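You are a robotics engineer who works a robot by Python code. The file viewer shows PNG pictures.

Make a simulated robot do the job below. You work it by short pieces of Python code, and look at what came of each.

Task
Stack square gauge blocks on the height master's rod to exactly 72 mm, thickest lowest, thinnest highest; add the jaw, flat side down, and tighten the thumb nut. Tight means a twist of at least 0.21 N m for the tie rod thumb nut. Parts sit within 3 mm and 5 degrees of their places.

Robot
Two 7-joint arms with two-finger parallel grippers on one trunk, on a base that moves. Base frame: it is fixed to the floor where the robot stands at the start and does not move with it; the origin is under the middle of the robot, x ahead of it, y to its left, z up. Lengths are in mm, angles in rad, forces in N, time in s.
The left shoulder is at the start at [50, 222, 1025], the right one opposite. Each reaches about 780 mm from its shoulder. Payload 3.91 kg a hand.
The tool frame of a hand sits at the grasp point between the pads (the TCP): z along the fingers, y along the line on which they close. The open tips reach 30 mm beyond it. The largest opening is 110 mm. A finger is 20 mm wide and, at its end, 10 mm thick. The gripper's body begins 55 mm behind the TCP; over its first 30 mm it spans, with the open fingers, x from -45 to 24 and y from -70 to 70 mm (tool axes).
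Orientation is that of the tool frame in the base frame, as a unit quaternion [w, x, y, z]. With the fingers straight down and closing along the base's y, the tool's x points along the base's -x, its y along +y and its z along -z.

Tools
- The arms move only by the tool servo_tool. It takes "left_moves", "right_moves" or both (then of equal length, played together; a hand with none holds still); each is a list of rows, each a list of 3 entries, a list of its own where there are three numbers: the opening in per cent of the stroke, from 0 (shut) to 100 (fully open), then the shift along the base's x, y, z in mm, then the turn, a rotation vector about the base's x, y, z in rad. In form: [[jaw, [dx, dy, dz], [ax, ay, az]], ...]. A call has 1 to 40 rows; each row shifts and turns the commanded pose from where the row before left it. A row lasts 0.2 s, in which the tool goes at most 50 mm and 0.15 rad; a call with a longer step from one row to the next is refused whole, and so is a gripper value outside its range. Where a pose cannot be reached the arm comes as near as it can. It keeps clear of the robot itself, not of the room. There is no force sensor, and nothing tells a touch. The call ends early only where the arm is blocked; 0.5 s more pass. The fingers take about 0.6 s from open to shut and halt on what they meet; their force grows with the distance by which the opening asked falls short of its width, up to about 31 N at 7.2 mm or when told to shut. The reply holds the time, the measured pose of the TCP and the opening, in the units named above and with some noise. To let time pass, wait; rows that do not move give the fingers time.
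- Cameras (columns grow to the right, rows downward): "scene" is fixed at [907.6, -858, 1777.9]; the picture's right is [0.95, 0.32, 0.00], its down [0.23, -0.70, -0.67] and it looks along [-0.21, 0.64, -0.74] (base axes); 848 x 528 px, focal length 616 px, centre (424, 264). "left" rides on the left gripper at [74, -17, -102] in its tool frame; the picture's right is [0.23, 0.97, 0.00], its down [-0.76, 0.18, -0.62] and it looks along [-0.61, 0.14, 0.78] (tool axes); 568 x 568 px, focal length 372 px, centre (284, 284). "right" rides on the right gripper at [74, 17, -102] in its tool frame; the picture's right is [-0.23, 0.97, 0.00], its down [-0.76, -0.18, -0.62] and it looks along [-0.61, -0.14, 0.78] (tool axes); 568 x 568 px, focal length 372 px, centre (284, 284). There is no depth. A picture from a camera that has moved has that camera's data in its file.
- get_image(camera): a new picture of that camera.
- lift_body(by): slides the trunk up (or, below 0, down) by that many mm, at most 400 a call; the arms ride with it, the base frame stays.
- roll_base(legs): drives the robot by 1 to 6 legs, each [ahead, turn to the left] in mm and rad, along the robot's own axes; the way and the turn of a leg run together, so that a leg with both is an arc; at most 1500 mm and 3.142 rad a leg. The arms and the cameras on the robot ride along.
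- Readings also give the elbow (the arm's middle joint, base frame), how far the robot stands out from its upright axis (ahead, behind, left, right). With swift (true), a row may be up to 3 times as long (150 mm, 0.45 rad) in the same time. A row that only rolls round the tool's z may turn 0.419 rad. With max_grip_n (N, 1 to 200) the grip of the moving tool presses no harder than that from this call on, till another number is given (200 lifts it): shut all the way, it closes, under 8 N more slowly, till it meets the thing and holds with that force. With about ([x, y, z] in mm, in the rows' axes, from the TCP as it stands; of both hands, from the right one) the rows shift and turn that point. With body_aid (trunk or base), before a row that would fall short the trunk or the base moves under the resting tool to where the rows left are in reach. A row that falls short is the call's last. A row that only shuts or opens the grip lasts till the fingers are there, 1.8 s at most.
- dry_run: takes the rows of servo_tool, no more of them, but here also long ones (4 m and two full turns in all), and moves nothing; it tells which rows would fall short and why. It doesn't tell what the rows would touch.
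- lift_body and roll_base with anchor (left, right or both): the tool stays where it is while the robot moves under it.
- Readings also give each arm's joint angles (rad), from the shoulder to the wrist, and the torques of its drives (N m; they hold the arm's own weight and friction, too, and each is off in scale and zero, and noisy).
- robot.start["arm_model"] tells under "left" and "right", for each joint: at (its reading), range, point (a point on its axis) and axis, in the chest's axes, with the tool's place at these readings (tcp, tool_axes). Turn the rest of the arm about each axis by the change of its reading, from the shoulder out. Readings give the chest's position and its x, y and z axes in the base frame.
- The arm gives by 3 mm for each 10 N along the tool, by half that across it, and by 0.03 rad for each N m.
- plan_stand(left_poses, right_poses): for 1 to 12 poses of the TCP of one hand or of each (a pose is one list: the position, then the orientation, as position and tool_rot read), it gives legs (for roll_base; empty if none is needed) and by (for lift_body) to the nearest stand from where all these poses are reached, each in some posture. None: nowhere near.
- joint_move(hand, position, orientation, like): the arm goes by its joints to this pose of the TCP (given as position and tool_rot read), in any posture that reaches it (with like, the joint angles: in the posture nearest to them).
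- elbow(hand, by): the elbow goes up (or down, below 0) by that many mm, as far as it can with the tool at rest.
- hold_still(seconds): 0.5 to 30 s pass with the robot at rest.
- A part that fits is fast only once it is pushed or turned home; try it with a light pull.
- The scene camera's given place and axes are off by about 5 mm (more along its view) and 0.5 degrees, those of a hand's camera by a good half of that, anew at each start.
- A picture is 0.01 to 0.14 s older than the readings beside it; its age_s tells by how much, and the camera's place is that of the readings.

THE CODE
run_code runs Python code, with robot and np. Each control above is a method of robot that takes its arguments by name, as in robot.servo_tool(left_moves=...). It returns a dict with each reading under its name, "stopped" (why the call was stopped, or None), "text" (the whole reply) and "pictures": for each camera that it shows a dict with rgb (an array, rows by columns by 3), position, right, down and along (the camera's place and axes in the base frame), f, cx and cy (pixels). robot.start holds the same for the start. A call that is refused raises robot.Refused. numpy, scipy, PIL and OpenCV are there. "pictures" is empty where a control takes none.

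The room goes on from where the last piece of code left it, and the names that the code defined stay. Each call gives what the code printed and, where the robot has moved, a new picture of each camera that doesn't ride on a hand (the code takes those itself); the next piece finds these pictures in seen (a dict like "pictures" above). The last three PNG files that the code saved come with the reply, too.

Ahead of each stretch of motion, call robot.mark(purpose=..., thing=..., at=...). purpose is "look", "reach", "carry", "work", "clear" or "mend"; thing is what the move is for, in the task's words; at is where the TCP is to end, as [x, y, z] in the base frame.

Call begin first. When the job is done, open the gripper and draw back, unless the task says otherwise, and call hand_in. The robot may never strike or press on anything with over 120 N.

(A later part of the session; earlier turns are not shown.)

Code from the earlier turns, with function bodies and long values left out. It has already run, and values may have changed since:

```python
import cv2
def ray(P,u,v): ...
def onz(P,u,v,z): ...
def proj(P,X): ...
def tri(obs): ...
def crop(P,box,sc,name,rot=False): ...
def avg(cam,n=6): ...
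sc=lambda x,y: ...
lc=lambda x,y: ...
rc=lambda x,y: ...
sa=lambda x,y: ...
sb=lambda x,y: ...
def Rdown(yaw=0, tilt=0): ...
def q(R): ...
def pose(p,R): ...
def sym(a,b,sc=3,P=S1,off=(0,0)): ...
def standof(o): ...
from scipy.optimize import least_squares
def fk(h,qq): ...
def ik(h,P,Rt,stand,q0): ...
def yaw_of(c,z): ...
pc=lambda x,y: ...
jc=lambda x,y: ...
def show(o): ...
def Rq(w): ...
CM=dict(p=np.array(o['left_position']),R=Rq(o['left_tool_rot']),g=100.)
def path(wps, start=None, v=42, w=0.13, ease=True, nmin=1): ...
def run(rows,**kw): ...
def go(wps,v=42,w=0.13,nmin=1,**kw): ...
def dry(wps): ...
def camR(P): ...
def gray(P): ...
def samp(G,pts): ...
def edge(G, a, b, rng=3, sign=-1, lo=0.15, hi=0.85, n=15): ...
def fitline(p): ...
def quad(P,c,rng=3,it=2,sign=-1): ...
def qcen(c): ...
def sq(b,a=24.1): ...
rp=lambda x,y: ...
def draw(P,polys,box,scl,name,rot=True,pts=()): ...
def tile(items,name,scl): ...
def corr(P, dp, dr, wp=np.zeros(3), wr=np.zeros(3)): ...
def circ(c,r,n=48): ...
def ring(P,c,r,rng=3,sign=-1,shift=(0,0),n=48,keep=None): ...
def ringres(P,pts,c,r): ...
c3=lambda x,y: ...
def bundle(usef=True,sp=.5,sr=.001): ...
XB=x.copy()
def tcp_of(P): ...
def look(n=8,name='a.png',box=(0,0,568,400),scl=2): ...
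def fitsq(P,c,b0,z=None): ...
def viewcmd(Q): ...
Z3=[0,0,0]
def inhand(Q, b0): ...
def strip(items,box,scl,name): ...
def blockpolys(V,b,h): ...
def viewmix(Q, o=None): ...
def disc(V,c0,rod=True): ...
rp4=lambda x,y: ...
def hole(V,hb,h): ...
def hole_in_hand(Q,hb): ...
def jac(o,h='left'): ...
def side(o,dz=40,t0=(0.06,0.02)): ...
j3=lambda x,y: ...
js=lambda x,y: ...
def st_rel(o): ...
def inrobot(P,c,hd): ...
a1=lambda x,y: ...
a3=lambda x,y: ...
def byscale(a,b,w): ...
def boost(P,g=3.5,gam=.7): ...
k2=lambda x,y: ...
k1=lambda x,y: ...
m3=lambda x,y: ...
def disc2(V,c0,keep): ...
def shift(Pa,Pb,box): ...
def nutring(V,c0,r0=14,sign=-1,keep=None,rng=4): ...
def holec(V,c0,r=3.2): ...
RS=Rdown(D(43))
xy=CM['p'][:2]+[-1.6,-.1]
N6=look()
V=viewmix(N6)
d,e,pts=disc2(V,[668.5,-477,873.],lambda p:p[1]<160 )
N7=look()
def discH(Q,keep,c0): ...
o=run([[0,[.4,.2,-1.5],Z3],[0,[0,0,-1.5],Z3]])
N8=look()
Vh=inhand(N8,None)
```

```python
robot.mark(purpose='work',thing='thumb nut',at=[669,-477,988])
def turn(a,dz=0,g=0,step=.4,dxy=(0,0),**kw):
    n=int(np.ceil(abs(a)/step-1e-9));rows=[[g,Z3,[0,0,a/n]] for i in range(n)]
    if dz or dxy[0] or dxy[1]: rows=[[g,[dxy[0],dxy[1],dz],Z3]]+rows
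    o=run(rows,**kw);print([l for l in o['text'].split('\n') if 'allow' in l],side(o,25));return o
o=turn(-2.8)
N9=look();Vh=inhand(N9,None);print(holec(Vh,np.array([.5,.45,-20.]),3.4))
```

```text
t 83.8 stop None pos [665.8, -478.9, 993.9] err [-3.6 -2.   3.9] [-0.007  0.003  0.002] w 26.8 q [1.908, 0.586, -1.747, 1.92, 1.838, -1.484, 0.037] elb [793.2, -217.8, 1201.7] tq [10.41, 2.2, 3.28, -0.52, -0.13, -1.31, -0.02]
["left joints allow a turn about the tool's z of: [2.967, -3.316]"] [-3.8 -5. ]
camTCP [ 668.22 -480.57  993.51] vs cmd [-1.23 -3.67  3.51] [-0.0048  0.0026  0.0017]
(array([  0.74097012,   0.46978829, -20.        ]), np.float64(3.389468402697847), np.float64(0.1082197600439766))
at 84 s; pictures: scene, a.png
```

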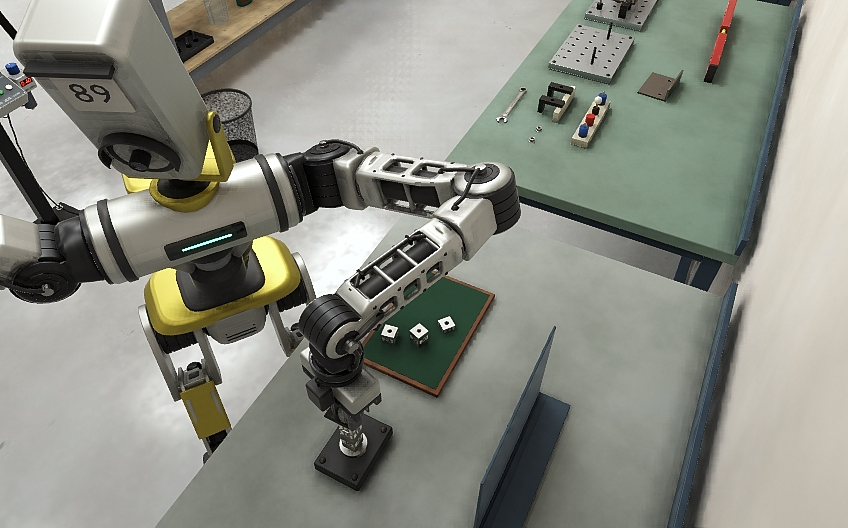

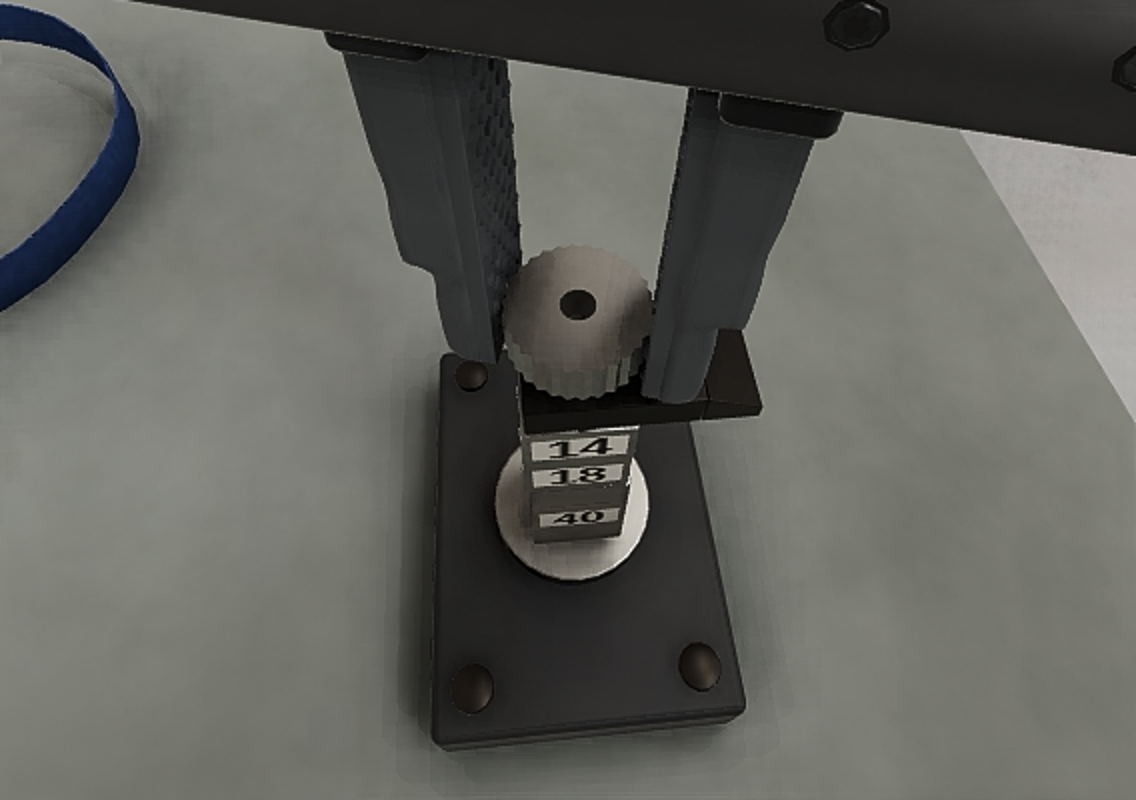

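```python
print(discH(N9,lambda p:p[1]<172 and not(250<p[0]<307 and p[1]>150),[-.8,.5,-118]))
print(discH(N8,lambda p:p[1]<160,[-.8,.5,-117]))
crop(boost(N9,1.8),(175,100,345,290),6,'b.png',True)
S4=corr(avg('scene'),XB[6:9],XB[9:12]);crop(S4,(300,360,400,480),10,'c.png')
```

```text
(array([  -0.8 ,    0.41, -119.88]), np.float64(0.15))
(array([  -0.93,    0.55, -118.8 ]), np.float64(0.14))
at 84 s; pictures: b.png, c.png
```

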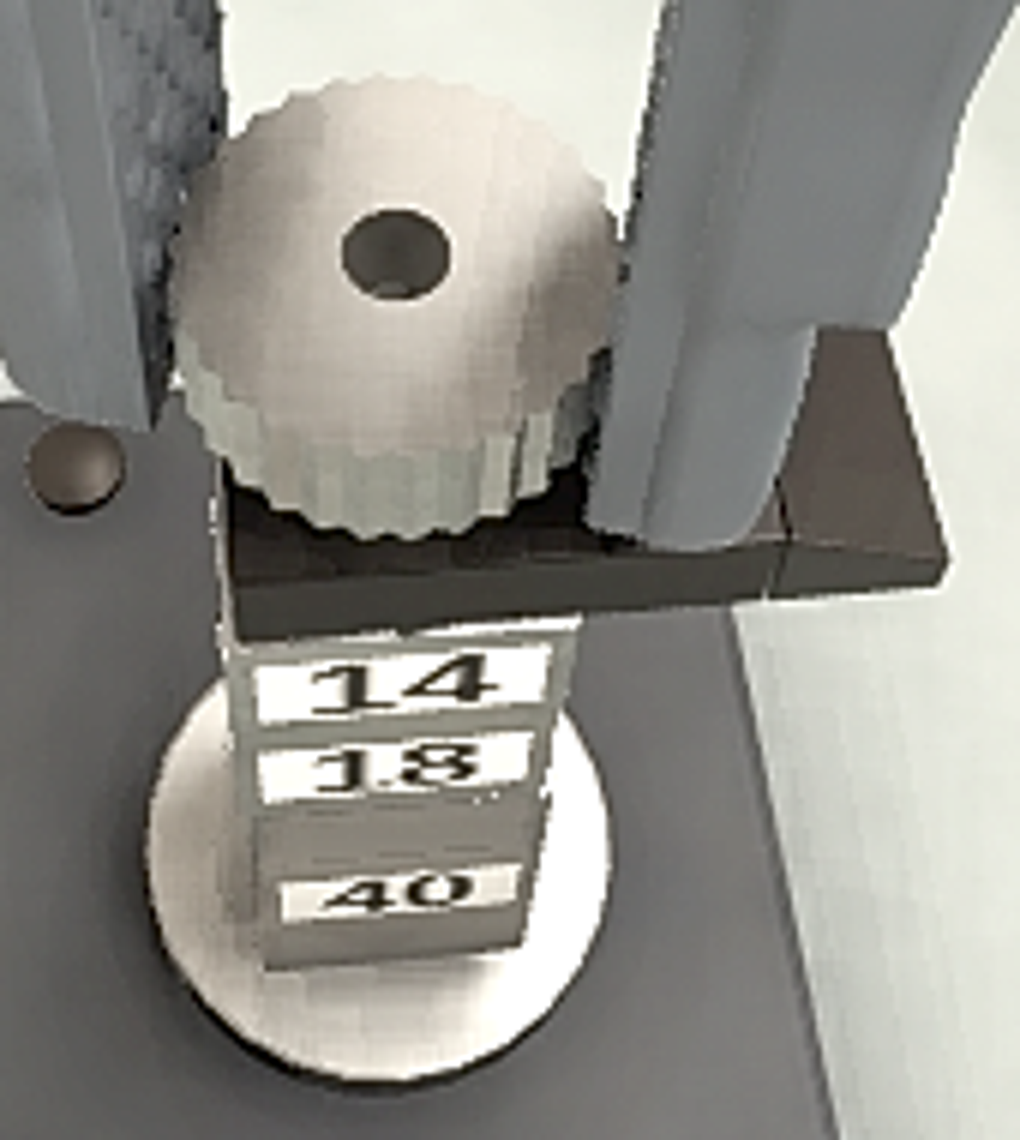

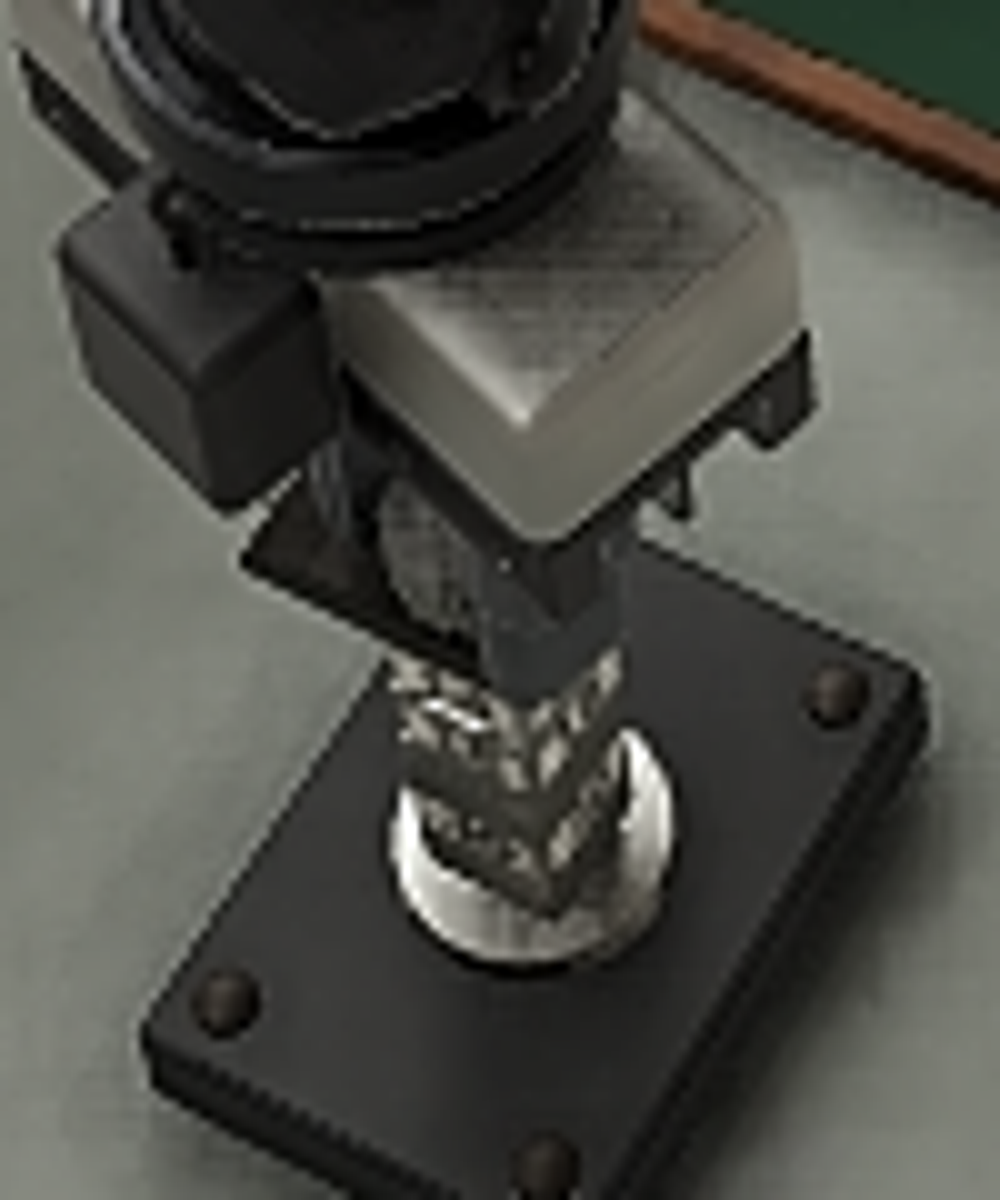

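```python
o=turn(-2.9)
N10=look();Vh=inhand(N10,None);print(holec(Vh,np.array([.5,.45,-20.]),3.4))
print(discH(N10,lambda p:p[1]<150,[-.8,.5,-118]))
```

```text
t 85.9 stop None pos [667.7, -475.4, 992.4] err [-1.7  1.5  2.4] [0.    0.003 0.002] w 26.8 q [1.749, 0.604, -1.564, 1.923, 1.749, -1.62, -2.836] elb [799.0, -218.4, 1164.3] tq [11.52, -0.47, 5.77, -0.7, -0.29, 0.61, 0.01]
["left joints allow a turn about the tool's z of: [0.175, -6.283]"] [0.  3.2]
camTCP [ 667.6  -477.41  993.61] vs cmd [-1.85 -0.51  3.61] [0.0001 0.0025 0.0028]
(array([  0.8429451 ,   0.50496918, -20.        ]), np.float64(3.3909710230239023), np.float64(0.08784389811045105))
(array([-3.4000e-01, -4.0000e-02, -1.1771e+02]), np.float64(0.12))
at 86 s; pictures: scene, a.png
```

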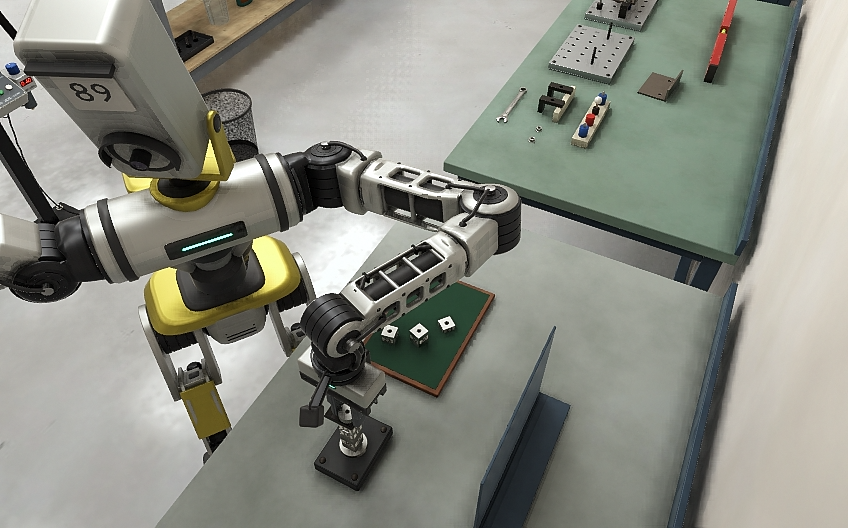

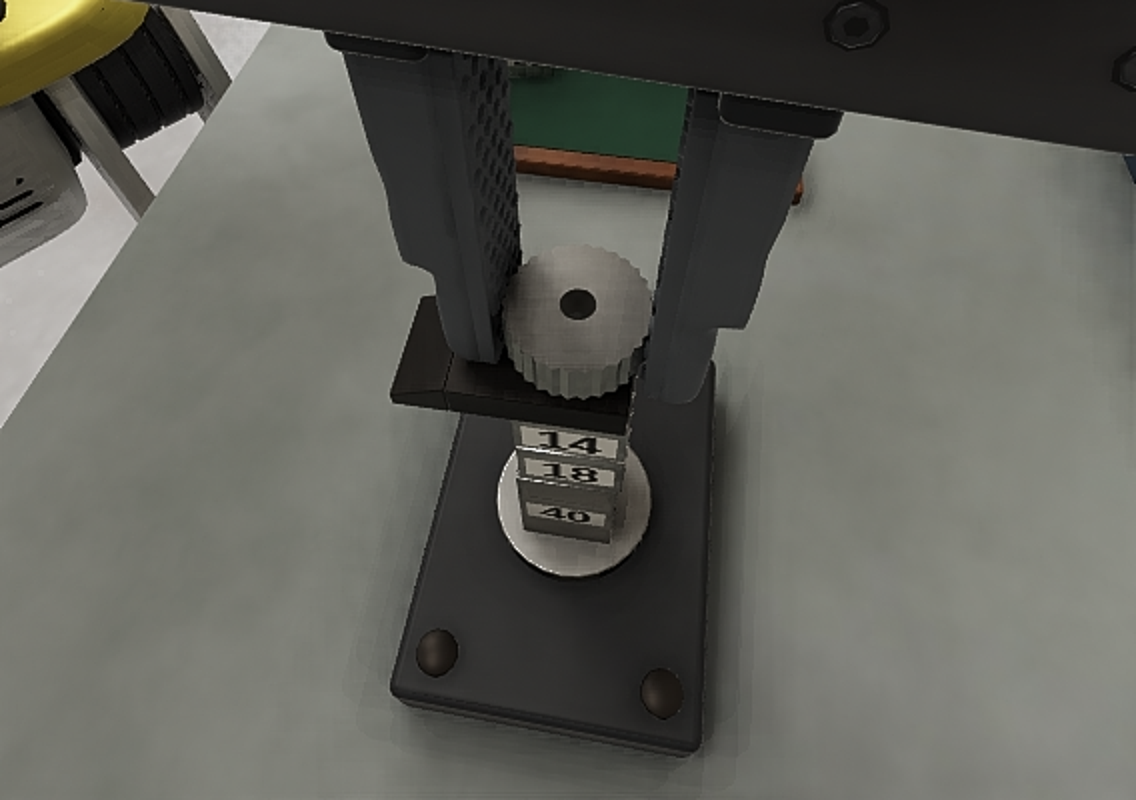

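```python
def rewind(a,dz=0,g=36,dxy=(0,0)):
    n=int(np.ceil(abs(a)/.41));rows=[]
    if dz or dxy[0] or dxy[1]: rows.append([0,[dxy[0],dxy[1],dz],Z3])
    rows+=[[g,Z3,Z3]]+[[g,Z3,[0,0,a/n]] for i in range(n)]
    o=run(rows);print([l for l in o['text'].split('\n') if 'allow' in l]);return o
o=rewind(5.7,dz=2.0)
def nutstate(Q,keep=lambda p:p[1]<160):
    Vh=inhand(Q,None);d,e,_=disc2(Vh,[-.5,.3,-117.5],keep)
    c,r,e2=holec(Vh,np.array([.5,.3,-20.]),3.4);c,r,e2=holec(Vh,c,3.4)
    return d,e,proj(Vh,c).round(2),c.round(2),round(r,3)
N11=look();print(nutstate(N11));print(nutstate(N8))
strip([(boost(N8,1.3),[],[]),(boost(N11,1.3),[],[])],(215,100,375,290),5,'b.png')
```

```text
t 89.7 stop None pos [668.3, -476.4, 992.6] err [-1.1  0.5  0.6] [ 0.003 -0.001  0.001] w 39.5 q [2.136, 0.524, -2.023, 1.923, 1.99, -1.29, 2.765] elb [768.8, -216.0, 1255.0] tq [12.36, 0.72, 5.26, -1.65, -0.02, 0.11, 0.07]
["left joints allow a turn about the tool's z of: [5.76, -0.524]"]
camTCP [ 669.02 -477.37  993.35] vs cmd [-0.43 -0.47  1.35] [ 0.0026 -0.002  -0.0003]
(array([-1.2000e-01, -1.0000e-01, -1.1748e+02]), np.float64(0.15), array([278.08, 249.05]), array([  1.45,   0.3 , -20.  ]), np.float64(3.411))
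(array([  -0.93,    0.55, -118.81]), np.float64(0.14), array([278.98, 247.24]), array([  0.6 ,   0.45, -20.  ]), np.float64(3.407))
at 90 s; pictures: scene, a.png, b.png
```

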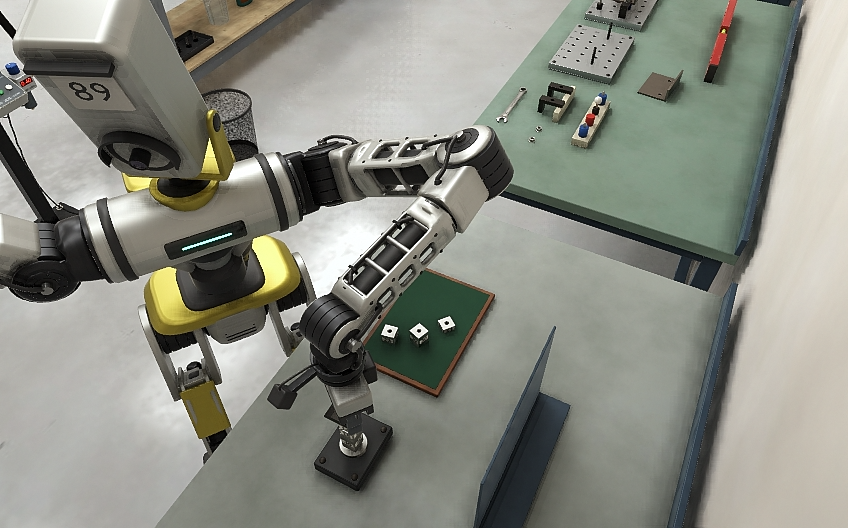

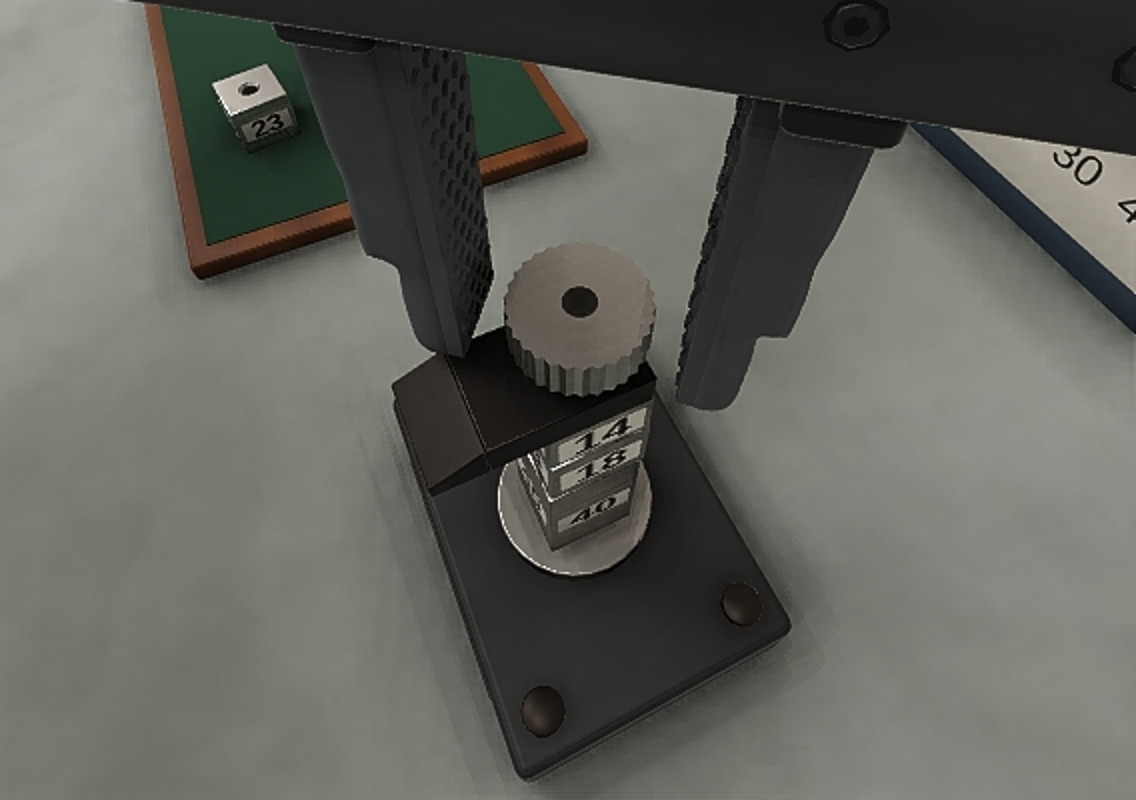

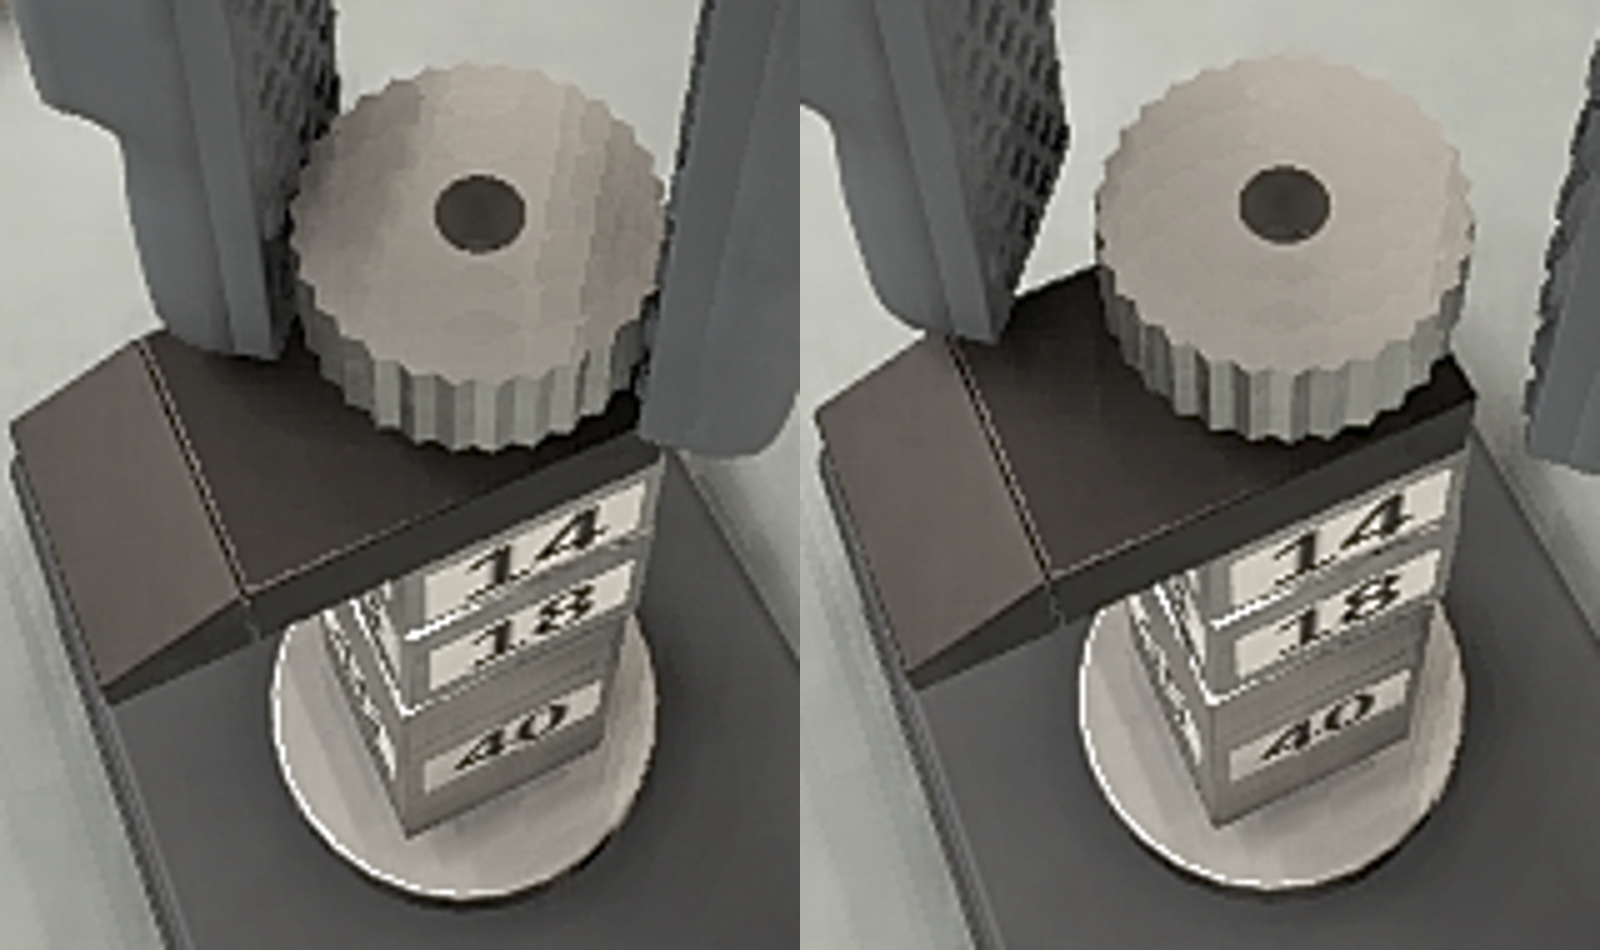

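```python
def stroke(a=-5.7,dz=-.9,F=17):
    n=int(np.ceil(abs(a)/.41))
    rows=[[0,Z3,Z3]]+([[0,[0,0,dz],Z3]] if dz else [])+[[0,Z3,[0,0,a/n]] for i in range(n)]
    o=run(rows,max_grip_n=F);print('side',side(o,25));return o
def nutstate(Q,keep=lambda p:p[1]<160,zn=-18.):
    Vh=inhand(Q,None);d,e,_=disc2(Vh,[-.5,.3,-117],keep)
    c,r,e2=holec(Vh,np.array([0,.2,zn]),3.35);c,r,e2=holec(Vh,c,3.35)
    oo,dd=ray(Vh,*proj(Vh,c));X=oo+dd*(d[0]-oo[0])/dd[0]
    return 'disc',d,e,'nut',c.round(2),round(r,3),'top over disc',round(X[2]-d[2],2)
print(nutstate(N8),nutstate(N11),sep='\n')
o=stroke()
N12=look(name=None);print(nutstate(N12,lambda p:p[1]<150))
if o['left_joint torques'][6]>-.08:
    o=rewind(5.7);N13=look(name=None);print(nutstate(N13))
    o=stroke();N14=look();print(nutstate(N14,lambda p:p[1]<150))
```

```text
('disc', array([  -0.93,    0.55, -118.8 ]), np.float64(0.14), 'nut', array([ -0.67,   0.19, -18.  ]), np.float64(3.348), 'top over disc', np.float64(101.21))
('disc', array([-1.2000e-01, -1.0000e-01, -1.1748e+02]), np.float64(0.15), 'nut', array([  0.17,   0.05, -18.  ]), np.float64(3.353), 'top over disc', np.float64(99.93))
t 94.2 stop None pos [667.6, -476.9, 992.5] err [-1.8  0.   1.4] [ 0.004  0.001 -0.004] w 26.8 q [1.749, 0.599, -1.562, 1.92, 1.749, -1.625, -2.84] elb [798.5, -221.5, 1161.0] tq [12.05, 1.64, 5.71, -1.17, -0.16, -0.41, -0.02]
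side [-1.9 -1.2]
camTCP [ 667.04 -476.93  992.76] vs cmd [-2.41 -0.03  1.66] [ 0.0048  0.0006 -0.0043]
('disc', array([   0.54,    0.19, -117.27]), np.float64(0.12), 'nut', array([  0.51,   0.17, -18.  ]), np.float64(3.333), 'top over disc', np.float64(99.22))
t 98.0 stop None pos [668.1, -476.4, 992.2] err [-1.3  0.5  1.1] [0.002 0.001 0.001] w 40.0 q [2.121, 0.531, -2.012, 1.927, 1.976, -1.293, 2.77] elb [769.4, -220.1, 1253.7] tq [11.71, 0.41, 5.36, -1.77, 0.05, 0.04, 0.08]
["left joints allow a turn about the tool's z of: [5.76, -0.524]"]
camTCP [ 667.63 -477.01  993.71] vs cmd [-1.82 -0.11  2.61] [-0.0021  0.0012  0.0007]
('disc', array([ 9.0000e-02, -1.1000e-01, -1.1721e+02]), np.float64(0.1), 'nut', array([ -0.22,  -0.21, -18.  ]), np.float64(3.341), 'top over disc', np.float64(98.72))
t 102.4 stop None pos [667.5, -477.6, 991.3] err [-1.9 -0.7  1.1] [-0.007  0.005 -0.007] w 26.9 q [1.735, 0.604, -1.564, 1.929, 1.731, -1.611, -2.84] elb [797.8, -217.3, 1159.8] tq [12.97, 0.65, 5.1, -0.18, -0.08, -0.78, 0.09]
side [-2.5 -2.8]
camTCP [ 666.62 -478.71  990.82] vs cmd [-2.83 -1.81  0.62] [-0.0077  0.0038 -0.0072]
('disc', array([ 2.4300e+00,  9.0000e-02, -1.1602e+02]), np.float64(0.13), 'nut', array([  1.63,   0.21, -18.  ]), np.float64(3.337), 'top over disc', np.float64(96.8))
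at 102 s; pictures: scene, a.png
```

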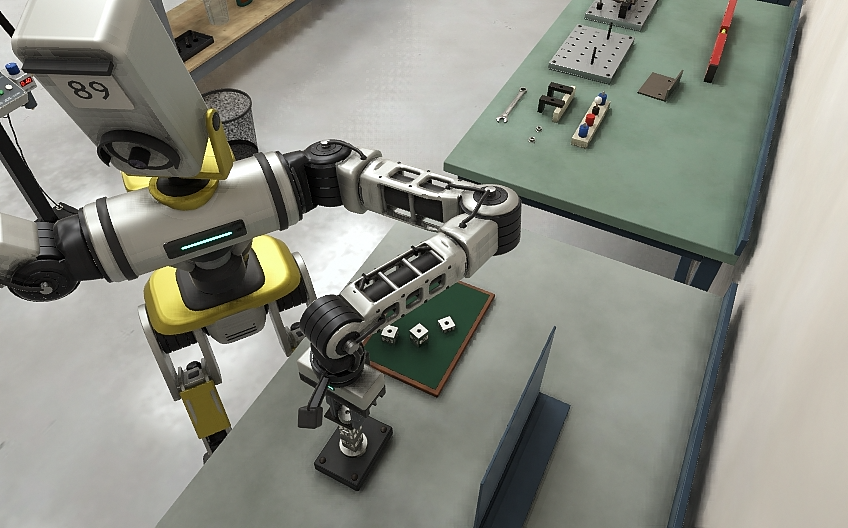

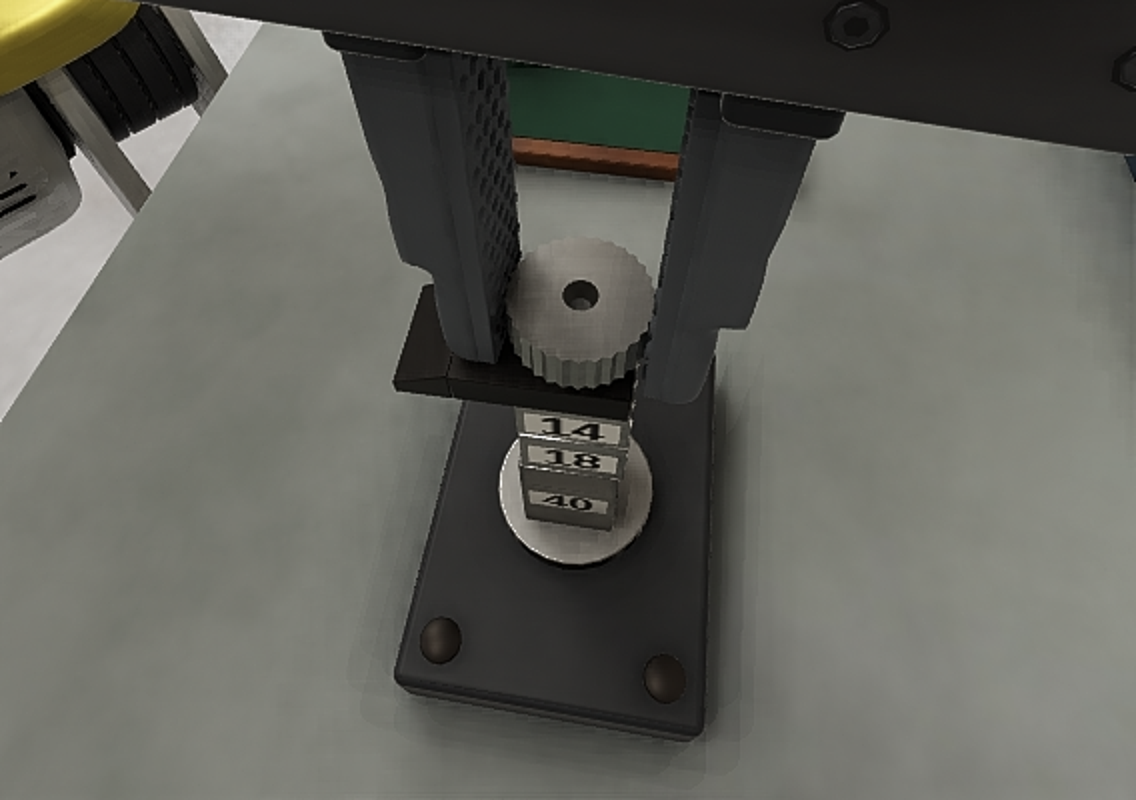

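```python
o=rewind(5.7);N15=look();print(nutstate(N15))
strip([(boost(Q,1.3),[],[]) for Q in(N11,N13,N15)],(225,150,350,290),5,'b.png')
```

```text
t 106.1 stop None pos [668.5, -475.9, 991.3] err [-0.9  1.   1.1] [0.002 0.001 0.003] w 40.1 q [2.122, 0.531, -2.012, 1.923, 1.981, -1.297, 2.768] elb [774.8, -215.7, 1250.3] tq [12.26, -0.25, 5.54, -1.53, 0.1, 0.12, 0.06]
["left joints allow a turn about the tool's z of: [5.76, -0.524]"]
camTCP [ 667.89 -476.42  991.44] vs cmd [-1.56  0.48  1.24] [ 0.0021 -0.0002  0.0021]
('disc', array([  -0.57,    0.31, -116.12]), np.float64(0.14), 'nut', array([ -0.46,   0.41, -18.  ]), np.float64(3.349), 'top over disc', np.float64(98.3))
at 106 s; pictures: scene, a.png, b.png
```

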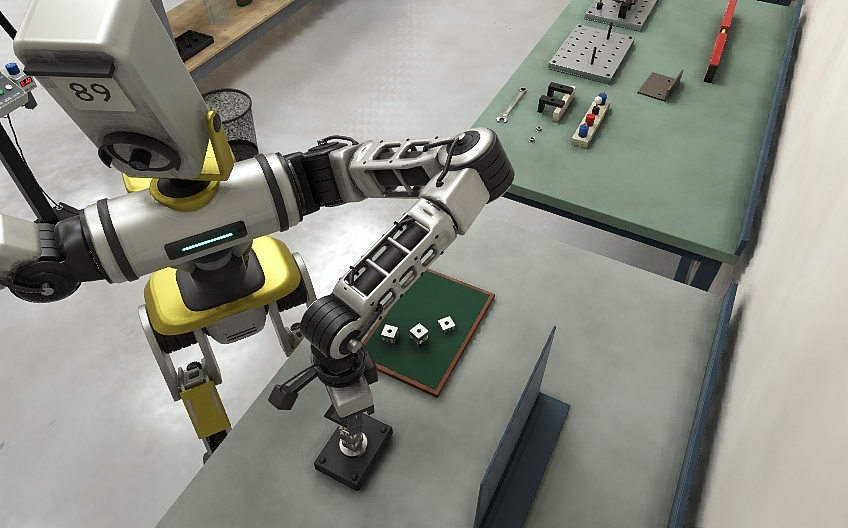

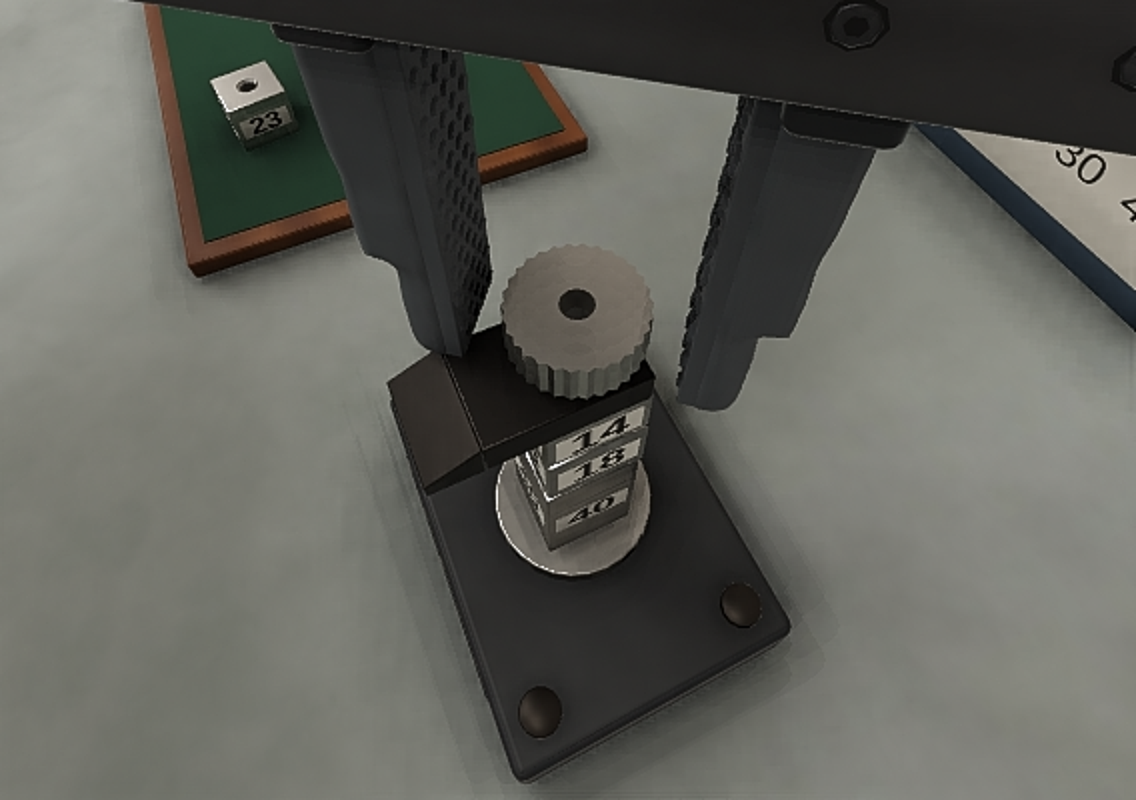

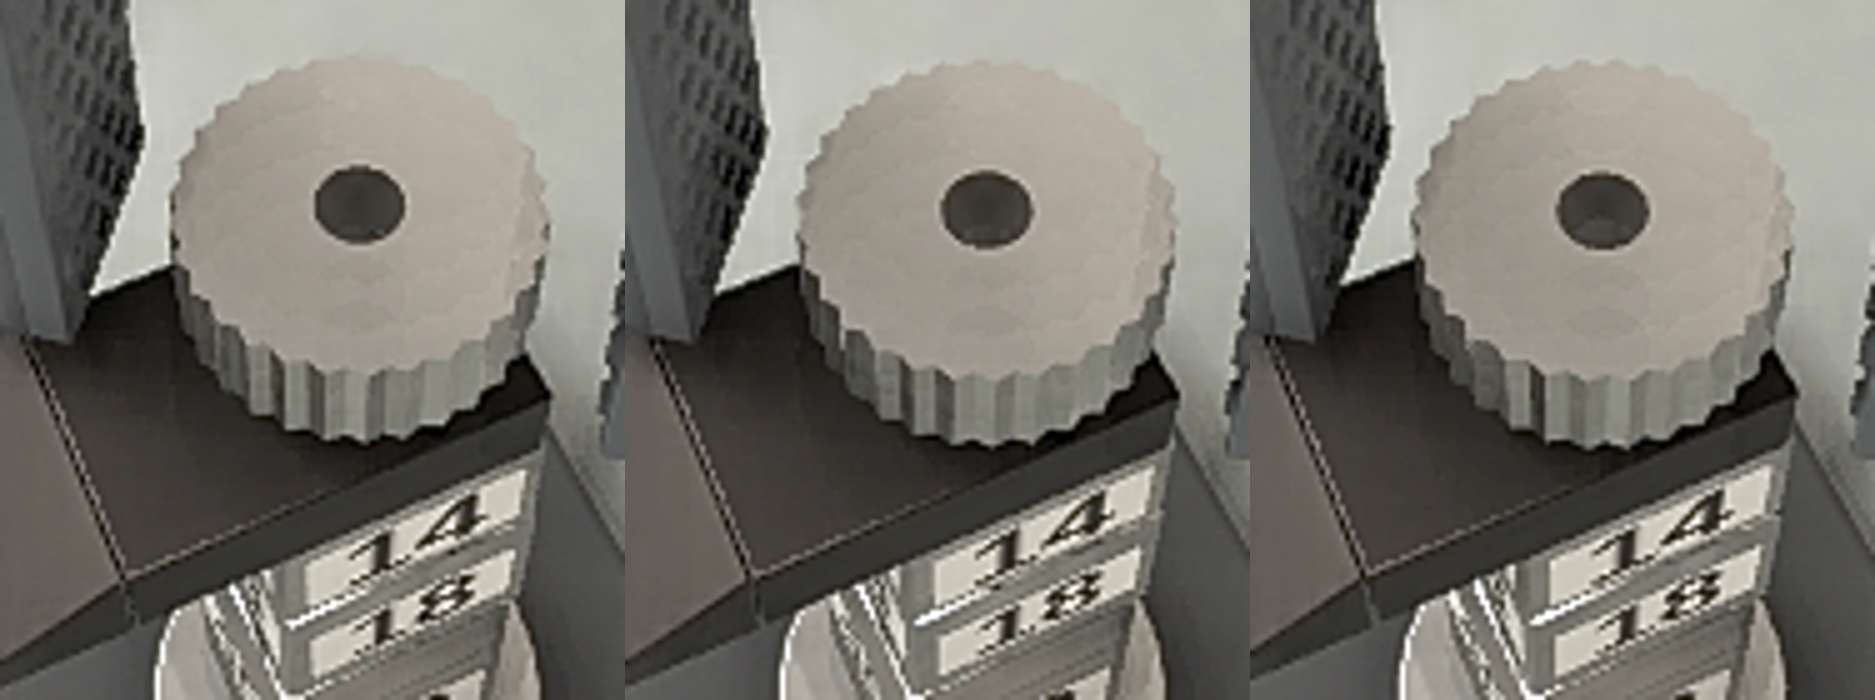

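```python
REF=N11;Vr=inhand(REF,None);d0=np.array([0.,0.,-117.5])
feat=[((541,711),-2),((742,604),-2),((525,779),-4),((790,628),-4),((551,548),0),((592,510),20),((601,464),49),((601,435),65),((487,450),80),((430,487),74),((446,354),80),((655,378),80),((393,386),74),((197,270),-12),((249,89),6),((587,143),-12)]
F2=np.array([rp4(*a) for a,z in feat]);F3=np.array([onz(Vr,*rp4(*a),d0[2]+z) for a,z in feat])
def g8(Q):
    G=gray(Q);G=G/np.mean(G[20:80,20:120])*120;return np.clip(G,0,255).astype(np.uint8)
def relpose(Q):
    p0=(F2-.5).astype(np.float32).reshape(-1,1,2)
    p1,st,er=cv2.calcOpticalFlowPyrLK(g8(REF),g8(Q),p0,None,winSize=(13,13),maxLevel=2,criteria=(3,60,.001));p1=p1.reshape(-1,2)+.5
    Vh=inhand(Q,None)
    o_=least_squares(lambda x:(proj(corr(Vh,x[:3],x[3:]),F3)-p1).ravel(),np.zeros(6),loss='cauchy',f_scale=.15,x_scale=[1,1,1,.005,.005,.005])
    return corr(Vh,o_.x[:3],o_.x[3:]),np.median(np.abs(o_.fun)),np.abs(o_.fun).reshape(-1,2).max(1).round(1)
def nutz(Q):
    W,e,ee=relpose(Q);Vh=inhand(Q,None);c=holec(Vh,holec(Vh,np.array([0,.2,-18.]),3.35)[0],3.35)[0];oo,dd=ray(W,*proj(Vh,c));X=oo+dd*(0.1-oo[0])/dd[0]
    return round(X[2]-d0[2],2),round(X[1],2),round(e,2),ee.tolist()
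for Q in(N6,N7,N8,N11,N13,N15): print(nutz(Q))
```

```text
(np.float64(103.02), np.float64(-0.01), np.float64(0.04), [0.2, 0.2, 0.0, 0.0, 0.1, 0.0, 0.0, 0.1, 0.1, 0.1, 10.2, 116.6, 0.1, 0.1, 0.3, 0.0])
(np.float64(100.56), np.float64(0.05), np.float64(0.06), [0.1, 0.2, 0.1, 0.1, 0.1, 0.1, 0.0, 0.1, 0.1, 0.0, 8.7, 116.7, 0.1, 0.0, 0.1, 0.1])
(np.float64(100.5), np.float64(0.08), np.float64(0.05), [0.1, 0.2, 0.0, 0.0, 0.1, 0.5, 0.1, 0.1, 0.1, 0.1, 8.7, 116.7, 0.0, 0.0, 0.3, 0.1])
(np.float64(99.61), np.float64(0.03), np.float64(0.0), [0.0, 0.0, 0.0, 0.0, 0.0, 0.0, 0.0, 0.0, 0.0, 0.0, 0.0, 0.0, 0.0, 0.0, 0.0, 0.0])
(np.float64(98.7), np.float64(0.04), np.float64(0.03), [0.1, 0.2, 0.0, 0.0, 0.0, 0.0, 0.1, 0.1, 0.0, 0.1, 0.5, 0.0, 0.1, 0.0, 0.0, 0.0])
(np.float64(97.8), np.float64(0.06), np.float64(0.05), [0.4, 0.1, 0.1, 0.0, 0.0, 0.1, 0.1, 0.1, 0.1, 0.6, 0.8, 0.0, 0.1, 0.0, 0.1, 0.0])
at 106 s; pictures: none, as the robot has not moved
```

```python
def stroke2(a=-5.7,d=(0,0,-.9),F=18):
    n=int(np.ceil(abs(a)/.41))
    rows=[[36,list(d),Z3],[0,Z3,Z3]]+[[0,Z3,[0,0,a/n]] for i in range(n)]
    o=run(rows,max_grip_n=F);print('side',side(o,25));return o
ST=[]
for k in range(2):
    o=stroke2(d=(-.4,-.15,-.9) if k==0 else (0,0,-.9));Q=look(name='b.png');print(nutstate(Q,lambda p:p[1]<150));ST.append(Q)
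    if o['left_joint torques'][6]<-.07 or o['stopped']: break
    o=rewind(5.7);Q=look();ST.append(Q);print(nutstate(Q),nutz(Q)[:3])
```

```text
t 110.2 stop None pos [667.0, -476.3, 989.7] err [-2.   0.8  0.4] [ 0.002  0.004 -0.004] w 27.2 q [1.74, 0.6, -1.566, 1.923, 1.74, -1.616, -2.838] elb [798.0, -219.4, 1165.2] tq [13.09, 1.68, 6.73, -1.0, -0.14, -0.34, -0.04]
side [-1.7 -1. ]
camTCP [ 667.84 -479.25  989.93] vs cmd [-1.21 -2.2   0.63] [ 0.0017  0.0044 -0.0016]
('disc', array([ 1.0300e+00, -2.0000e-02, -1.1473e+02]), np.float64(0.09), 'nut', array([  1.29,   0.31, -18.  ]), np.float64(3.361), 'top over disc', np.float64(97.13))
t 113.9 stop None pos [667.8, -475.1, 989.1] err [-1.2  1.9 -0.2] [ 0.003 -0.003  0.006] w 39.1 q [2.115, 0.534, -2.004, 1.93, 1.97, -1.3, 2.78] elb [773.6, -215.9, 1248.9] tq [11.37, -0.36, 5.26, -2.0, 0.17, 0.09, 0.07]
["left joints allow a turn about the tool's z of: [5.76, -0.524]"]
camTCP [ 668.55 -476.4   991.15] vs cmd [-0.5   0.65  1.85] [ 0.0024 -0.0023  0.0044]
('disc', array([  -0.26,   -0.64, -115.5 ]), np.float64(0.12), 'nut', array([ -0.36,  -0.82, -18.  ]), np.float64(3.327), 'top over disc', np.float64(97.35)) (np.float64(97.07), np.float64(-0.02), np.float64(0.06))
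t 118.0 stop None pos [666.8, -477.0, 989.8] err [-2.2  0.1  1.4] [-0.    -0.    -0.001] w 27.2 q [1.744, 0.6, -1.569, 1.927, 1.742, -1.616, -2.834] elb [800.7, -219.9, 1166.0] tq [12.04, -0.25, 6.16, -0.69, 0.02, 0.06, -0.08]
side [-0.1  0.3]
camTCP [ 667.14 -476.78  989.68] vs cmd [-1.91  0.27  1.28] [0.0024 0.0002 0.0001]
('disc', array([  -0.25,    0.15, -114.53]), np.float64(0.12), 'nut', array([ -0.17,   0.21, -18.  ]), np.float64(3.346), 'top over disc', np.float64(96.66))
at 118 s; pictures: scene, a.png, b.png
```

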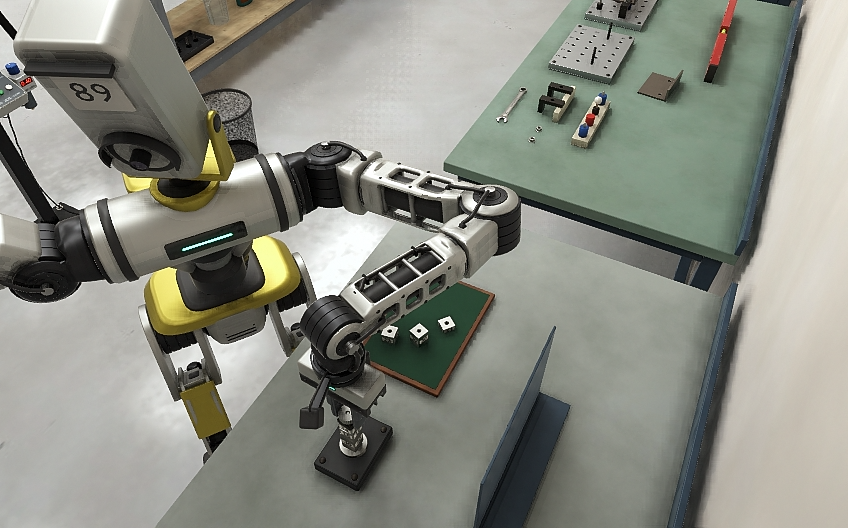

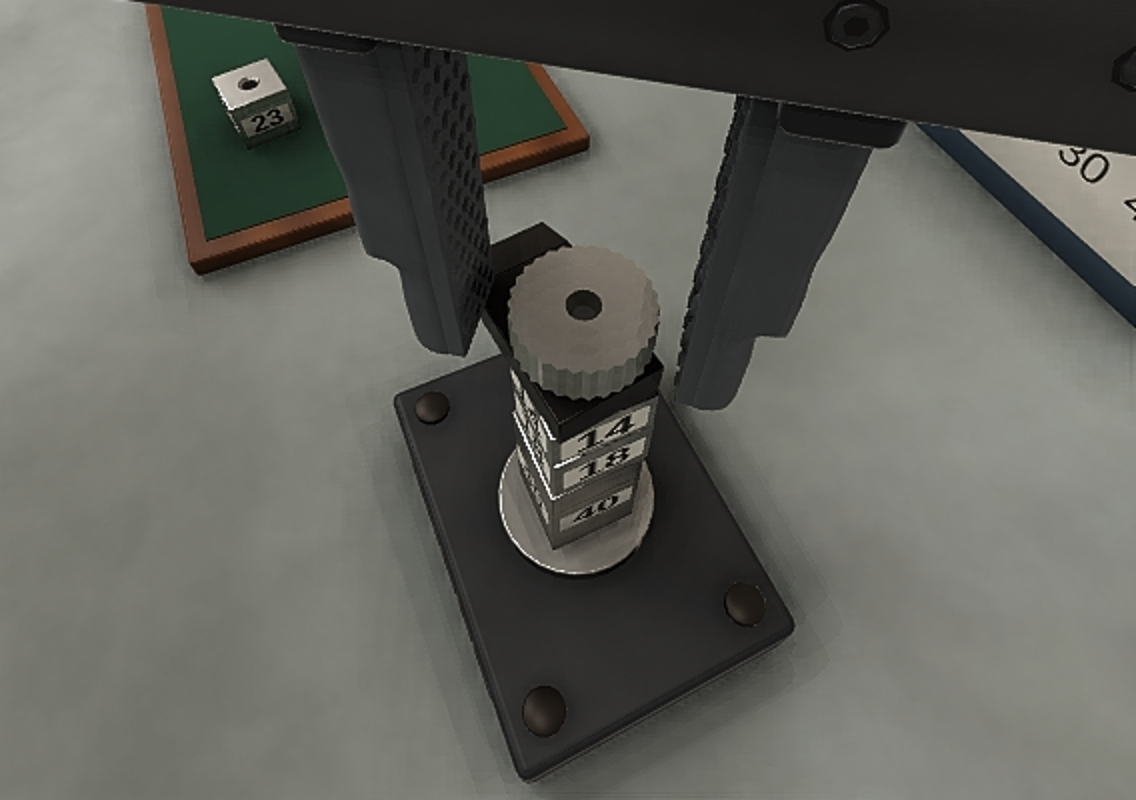

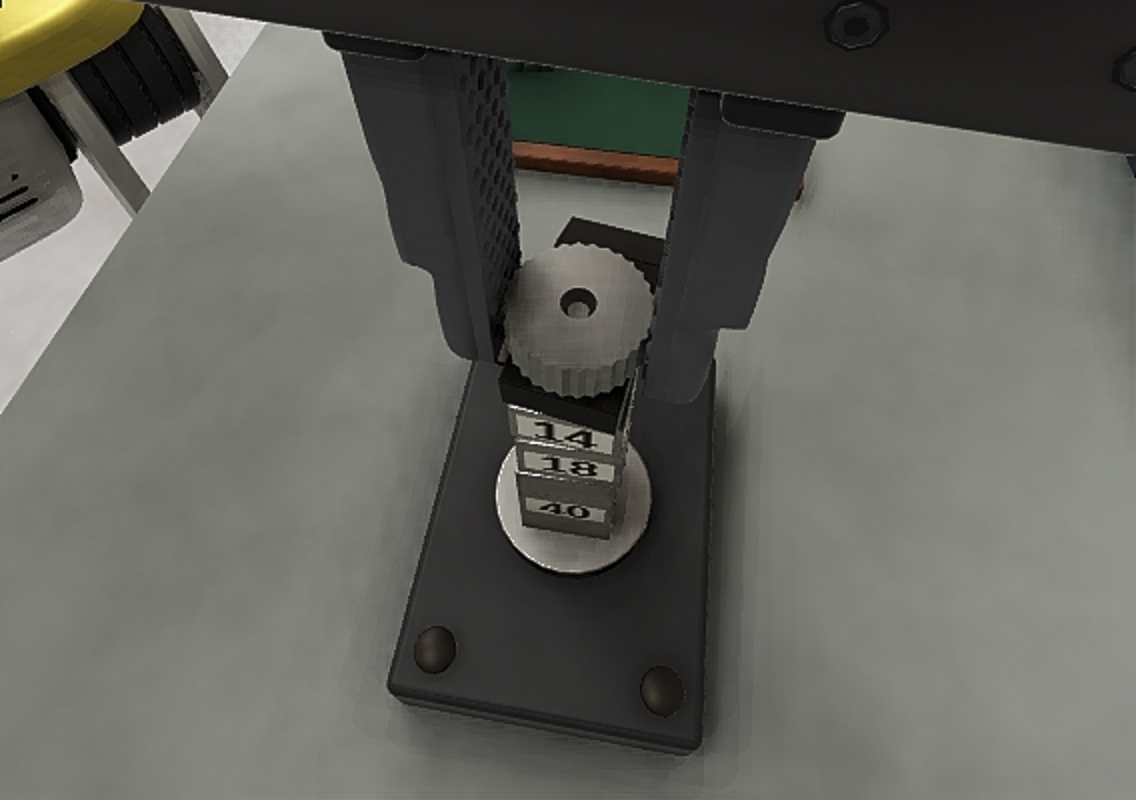

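```python
def mkref(Q,d0z,feat):
    Vr=inhand(Q,None);return dict(Q=Q,d0z=d0z,F2=np.array([rp4(*a) for a,z in feat]),F3=np.array([onz(Vr,*rp4(*a),d0z+z) for a,z in feat]))
def relpose2(Q,ref):
    p0=(ref['F2']-.5).astype(np.float32).reshape(-1,1,2)
    p1,st,er=cv2.calcOpticalFlowPyrLK(g8(ref['Q']),g8(Q),p0,None,winSize=(13,13),maxLevel=2,criteria=(3,60,.001));p1=p1.reshape(-1,2)+.5
    Vh=inhand(Q,None)
    o_=least_squares(lambda x:(proj(corr(Vh,x[:3],x[3:]),ref['F3'])-p1).ravel(),np.zeros(6),loss='cauchy',f_scale=.15,x_scale=[1,1,1,.005,.005,.005])
    return corr(Vh,o_.x[:3],o_.x[3:]),np.median(np.abs(o_.fun)),np.abs(o_.fun).reshape(-1,2).max(1).round(1)
def nutz2(Q,ref,x0):
    W,e,ee=relpose2(Q,ref);Vh=inhand(Q,None);c=holec(Vh,holec(Vh,holec(Vh,np.array([0.5,.2,-18.]),3.35)[0],3.35)[0],3.35)[0];oo,dd=ray(W,*proj(Vh,c));X=oo+dd*(x0-oo[0])/dd[0]
    return round(X[2]-ref['d0z'],2),round(X[1],2),round(e,2),ee.tolist()
refB=mkref(ST[2],-114.6,[((435,649),-2),((662,691),-2),((390,690),-4),((697,748),-4),((523,526),0),((609,538),0),((565,511),20),((568,466),49),((565,435),65),((672,178),-12),((262,26),-28),((801,197),-12)])
for Q in(N10,N12,N14,ST[0],ST[2]): print(nutz2(Q,refB,-.2))
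strip([(boost(Q,1.8),[],[]) for Q in(N14,ST[0],ST[2])],(220,120,340,300),5,'b.png')
S5=corr(avg('scene'),XB[6:9],XB[9:12]);crop(S5,(300,360,400,480),10,'c.png')
```

```text
(np.float64(99.68), np.float64(0.59), np.float64(0.09), [0.5, 0.1, 0.2, 0.1, 0.1, 0.1, 0.0, 0.1, 1.6, 1.1, 2.0, 0.1])
(np.float64(98.71), np.float64(0.31), np.float64(0.08), [0.2, 0.2, 0.2, 0.0, 0.1, 0.0, 0.1, 0.1, 2.0, 0.2, 1.5, 0.1])
(np.float64(97.78), np.float64(0.51), np.float64(0.07), [0.3, 0.3, 0.2, 0.0, 0.0, 0.1, 0.0, 0.1, 1.7, 1.4, 1.3, 11.6])
(np.float64(96.77), np.float64(0.16), np.float64(0.05), [0.0, 0.2, 0.1, 0.1, 0.0, 0.2, 0.0, 0.1, 1.6, 0.2, 0.7, 0.0])
(np.float64(96.65), np.float64(0.21), np.float64(0.0), [0.0, 0.0, 0.0, 0.0, 0.0, 0.0, 0.0, 0.0, 0.0, 0.0, 0.0, 0.0])
at 118 s; pictures: b.png, c.png
```

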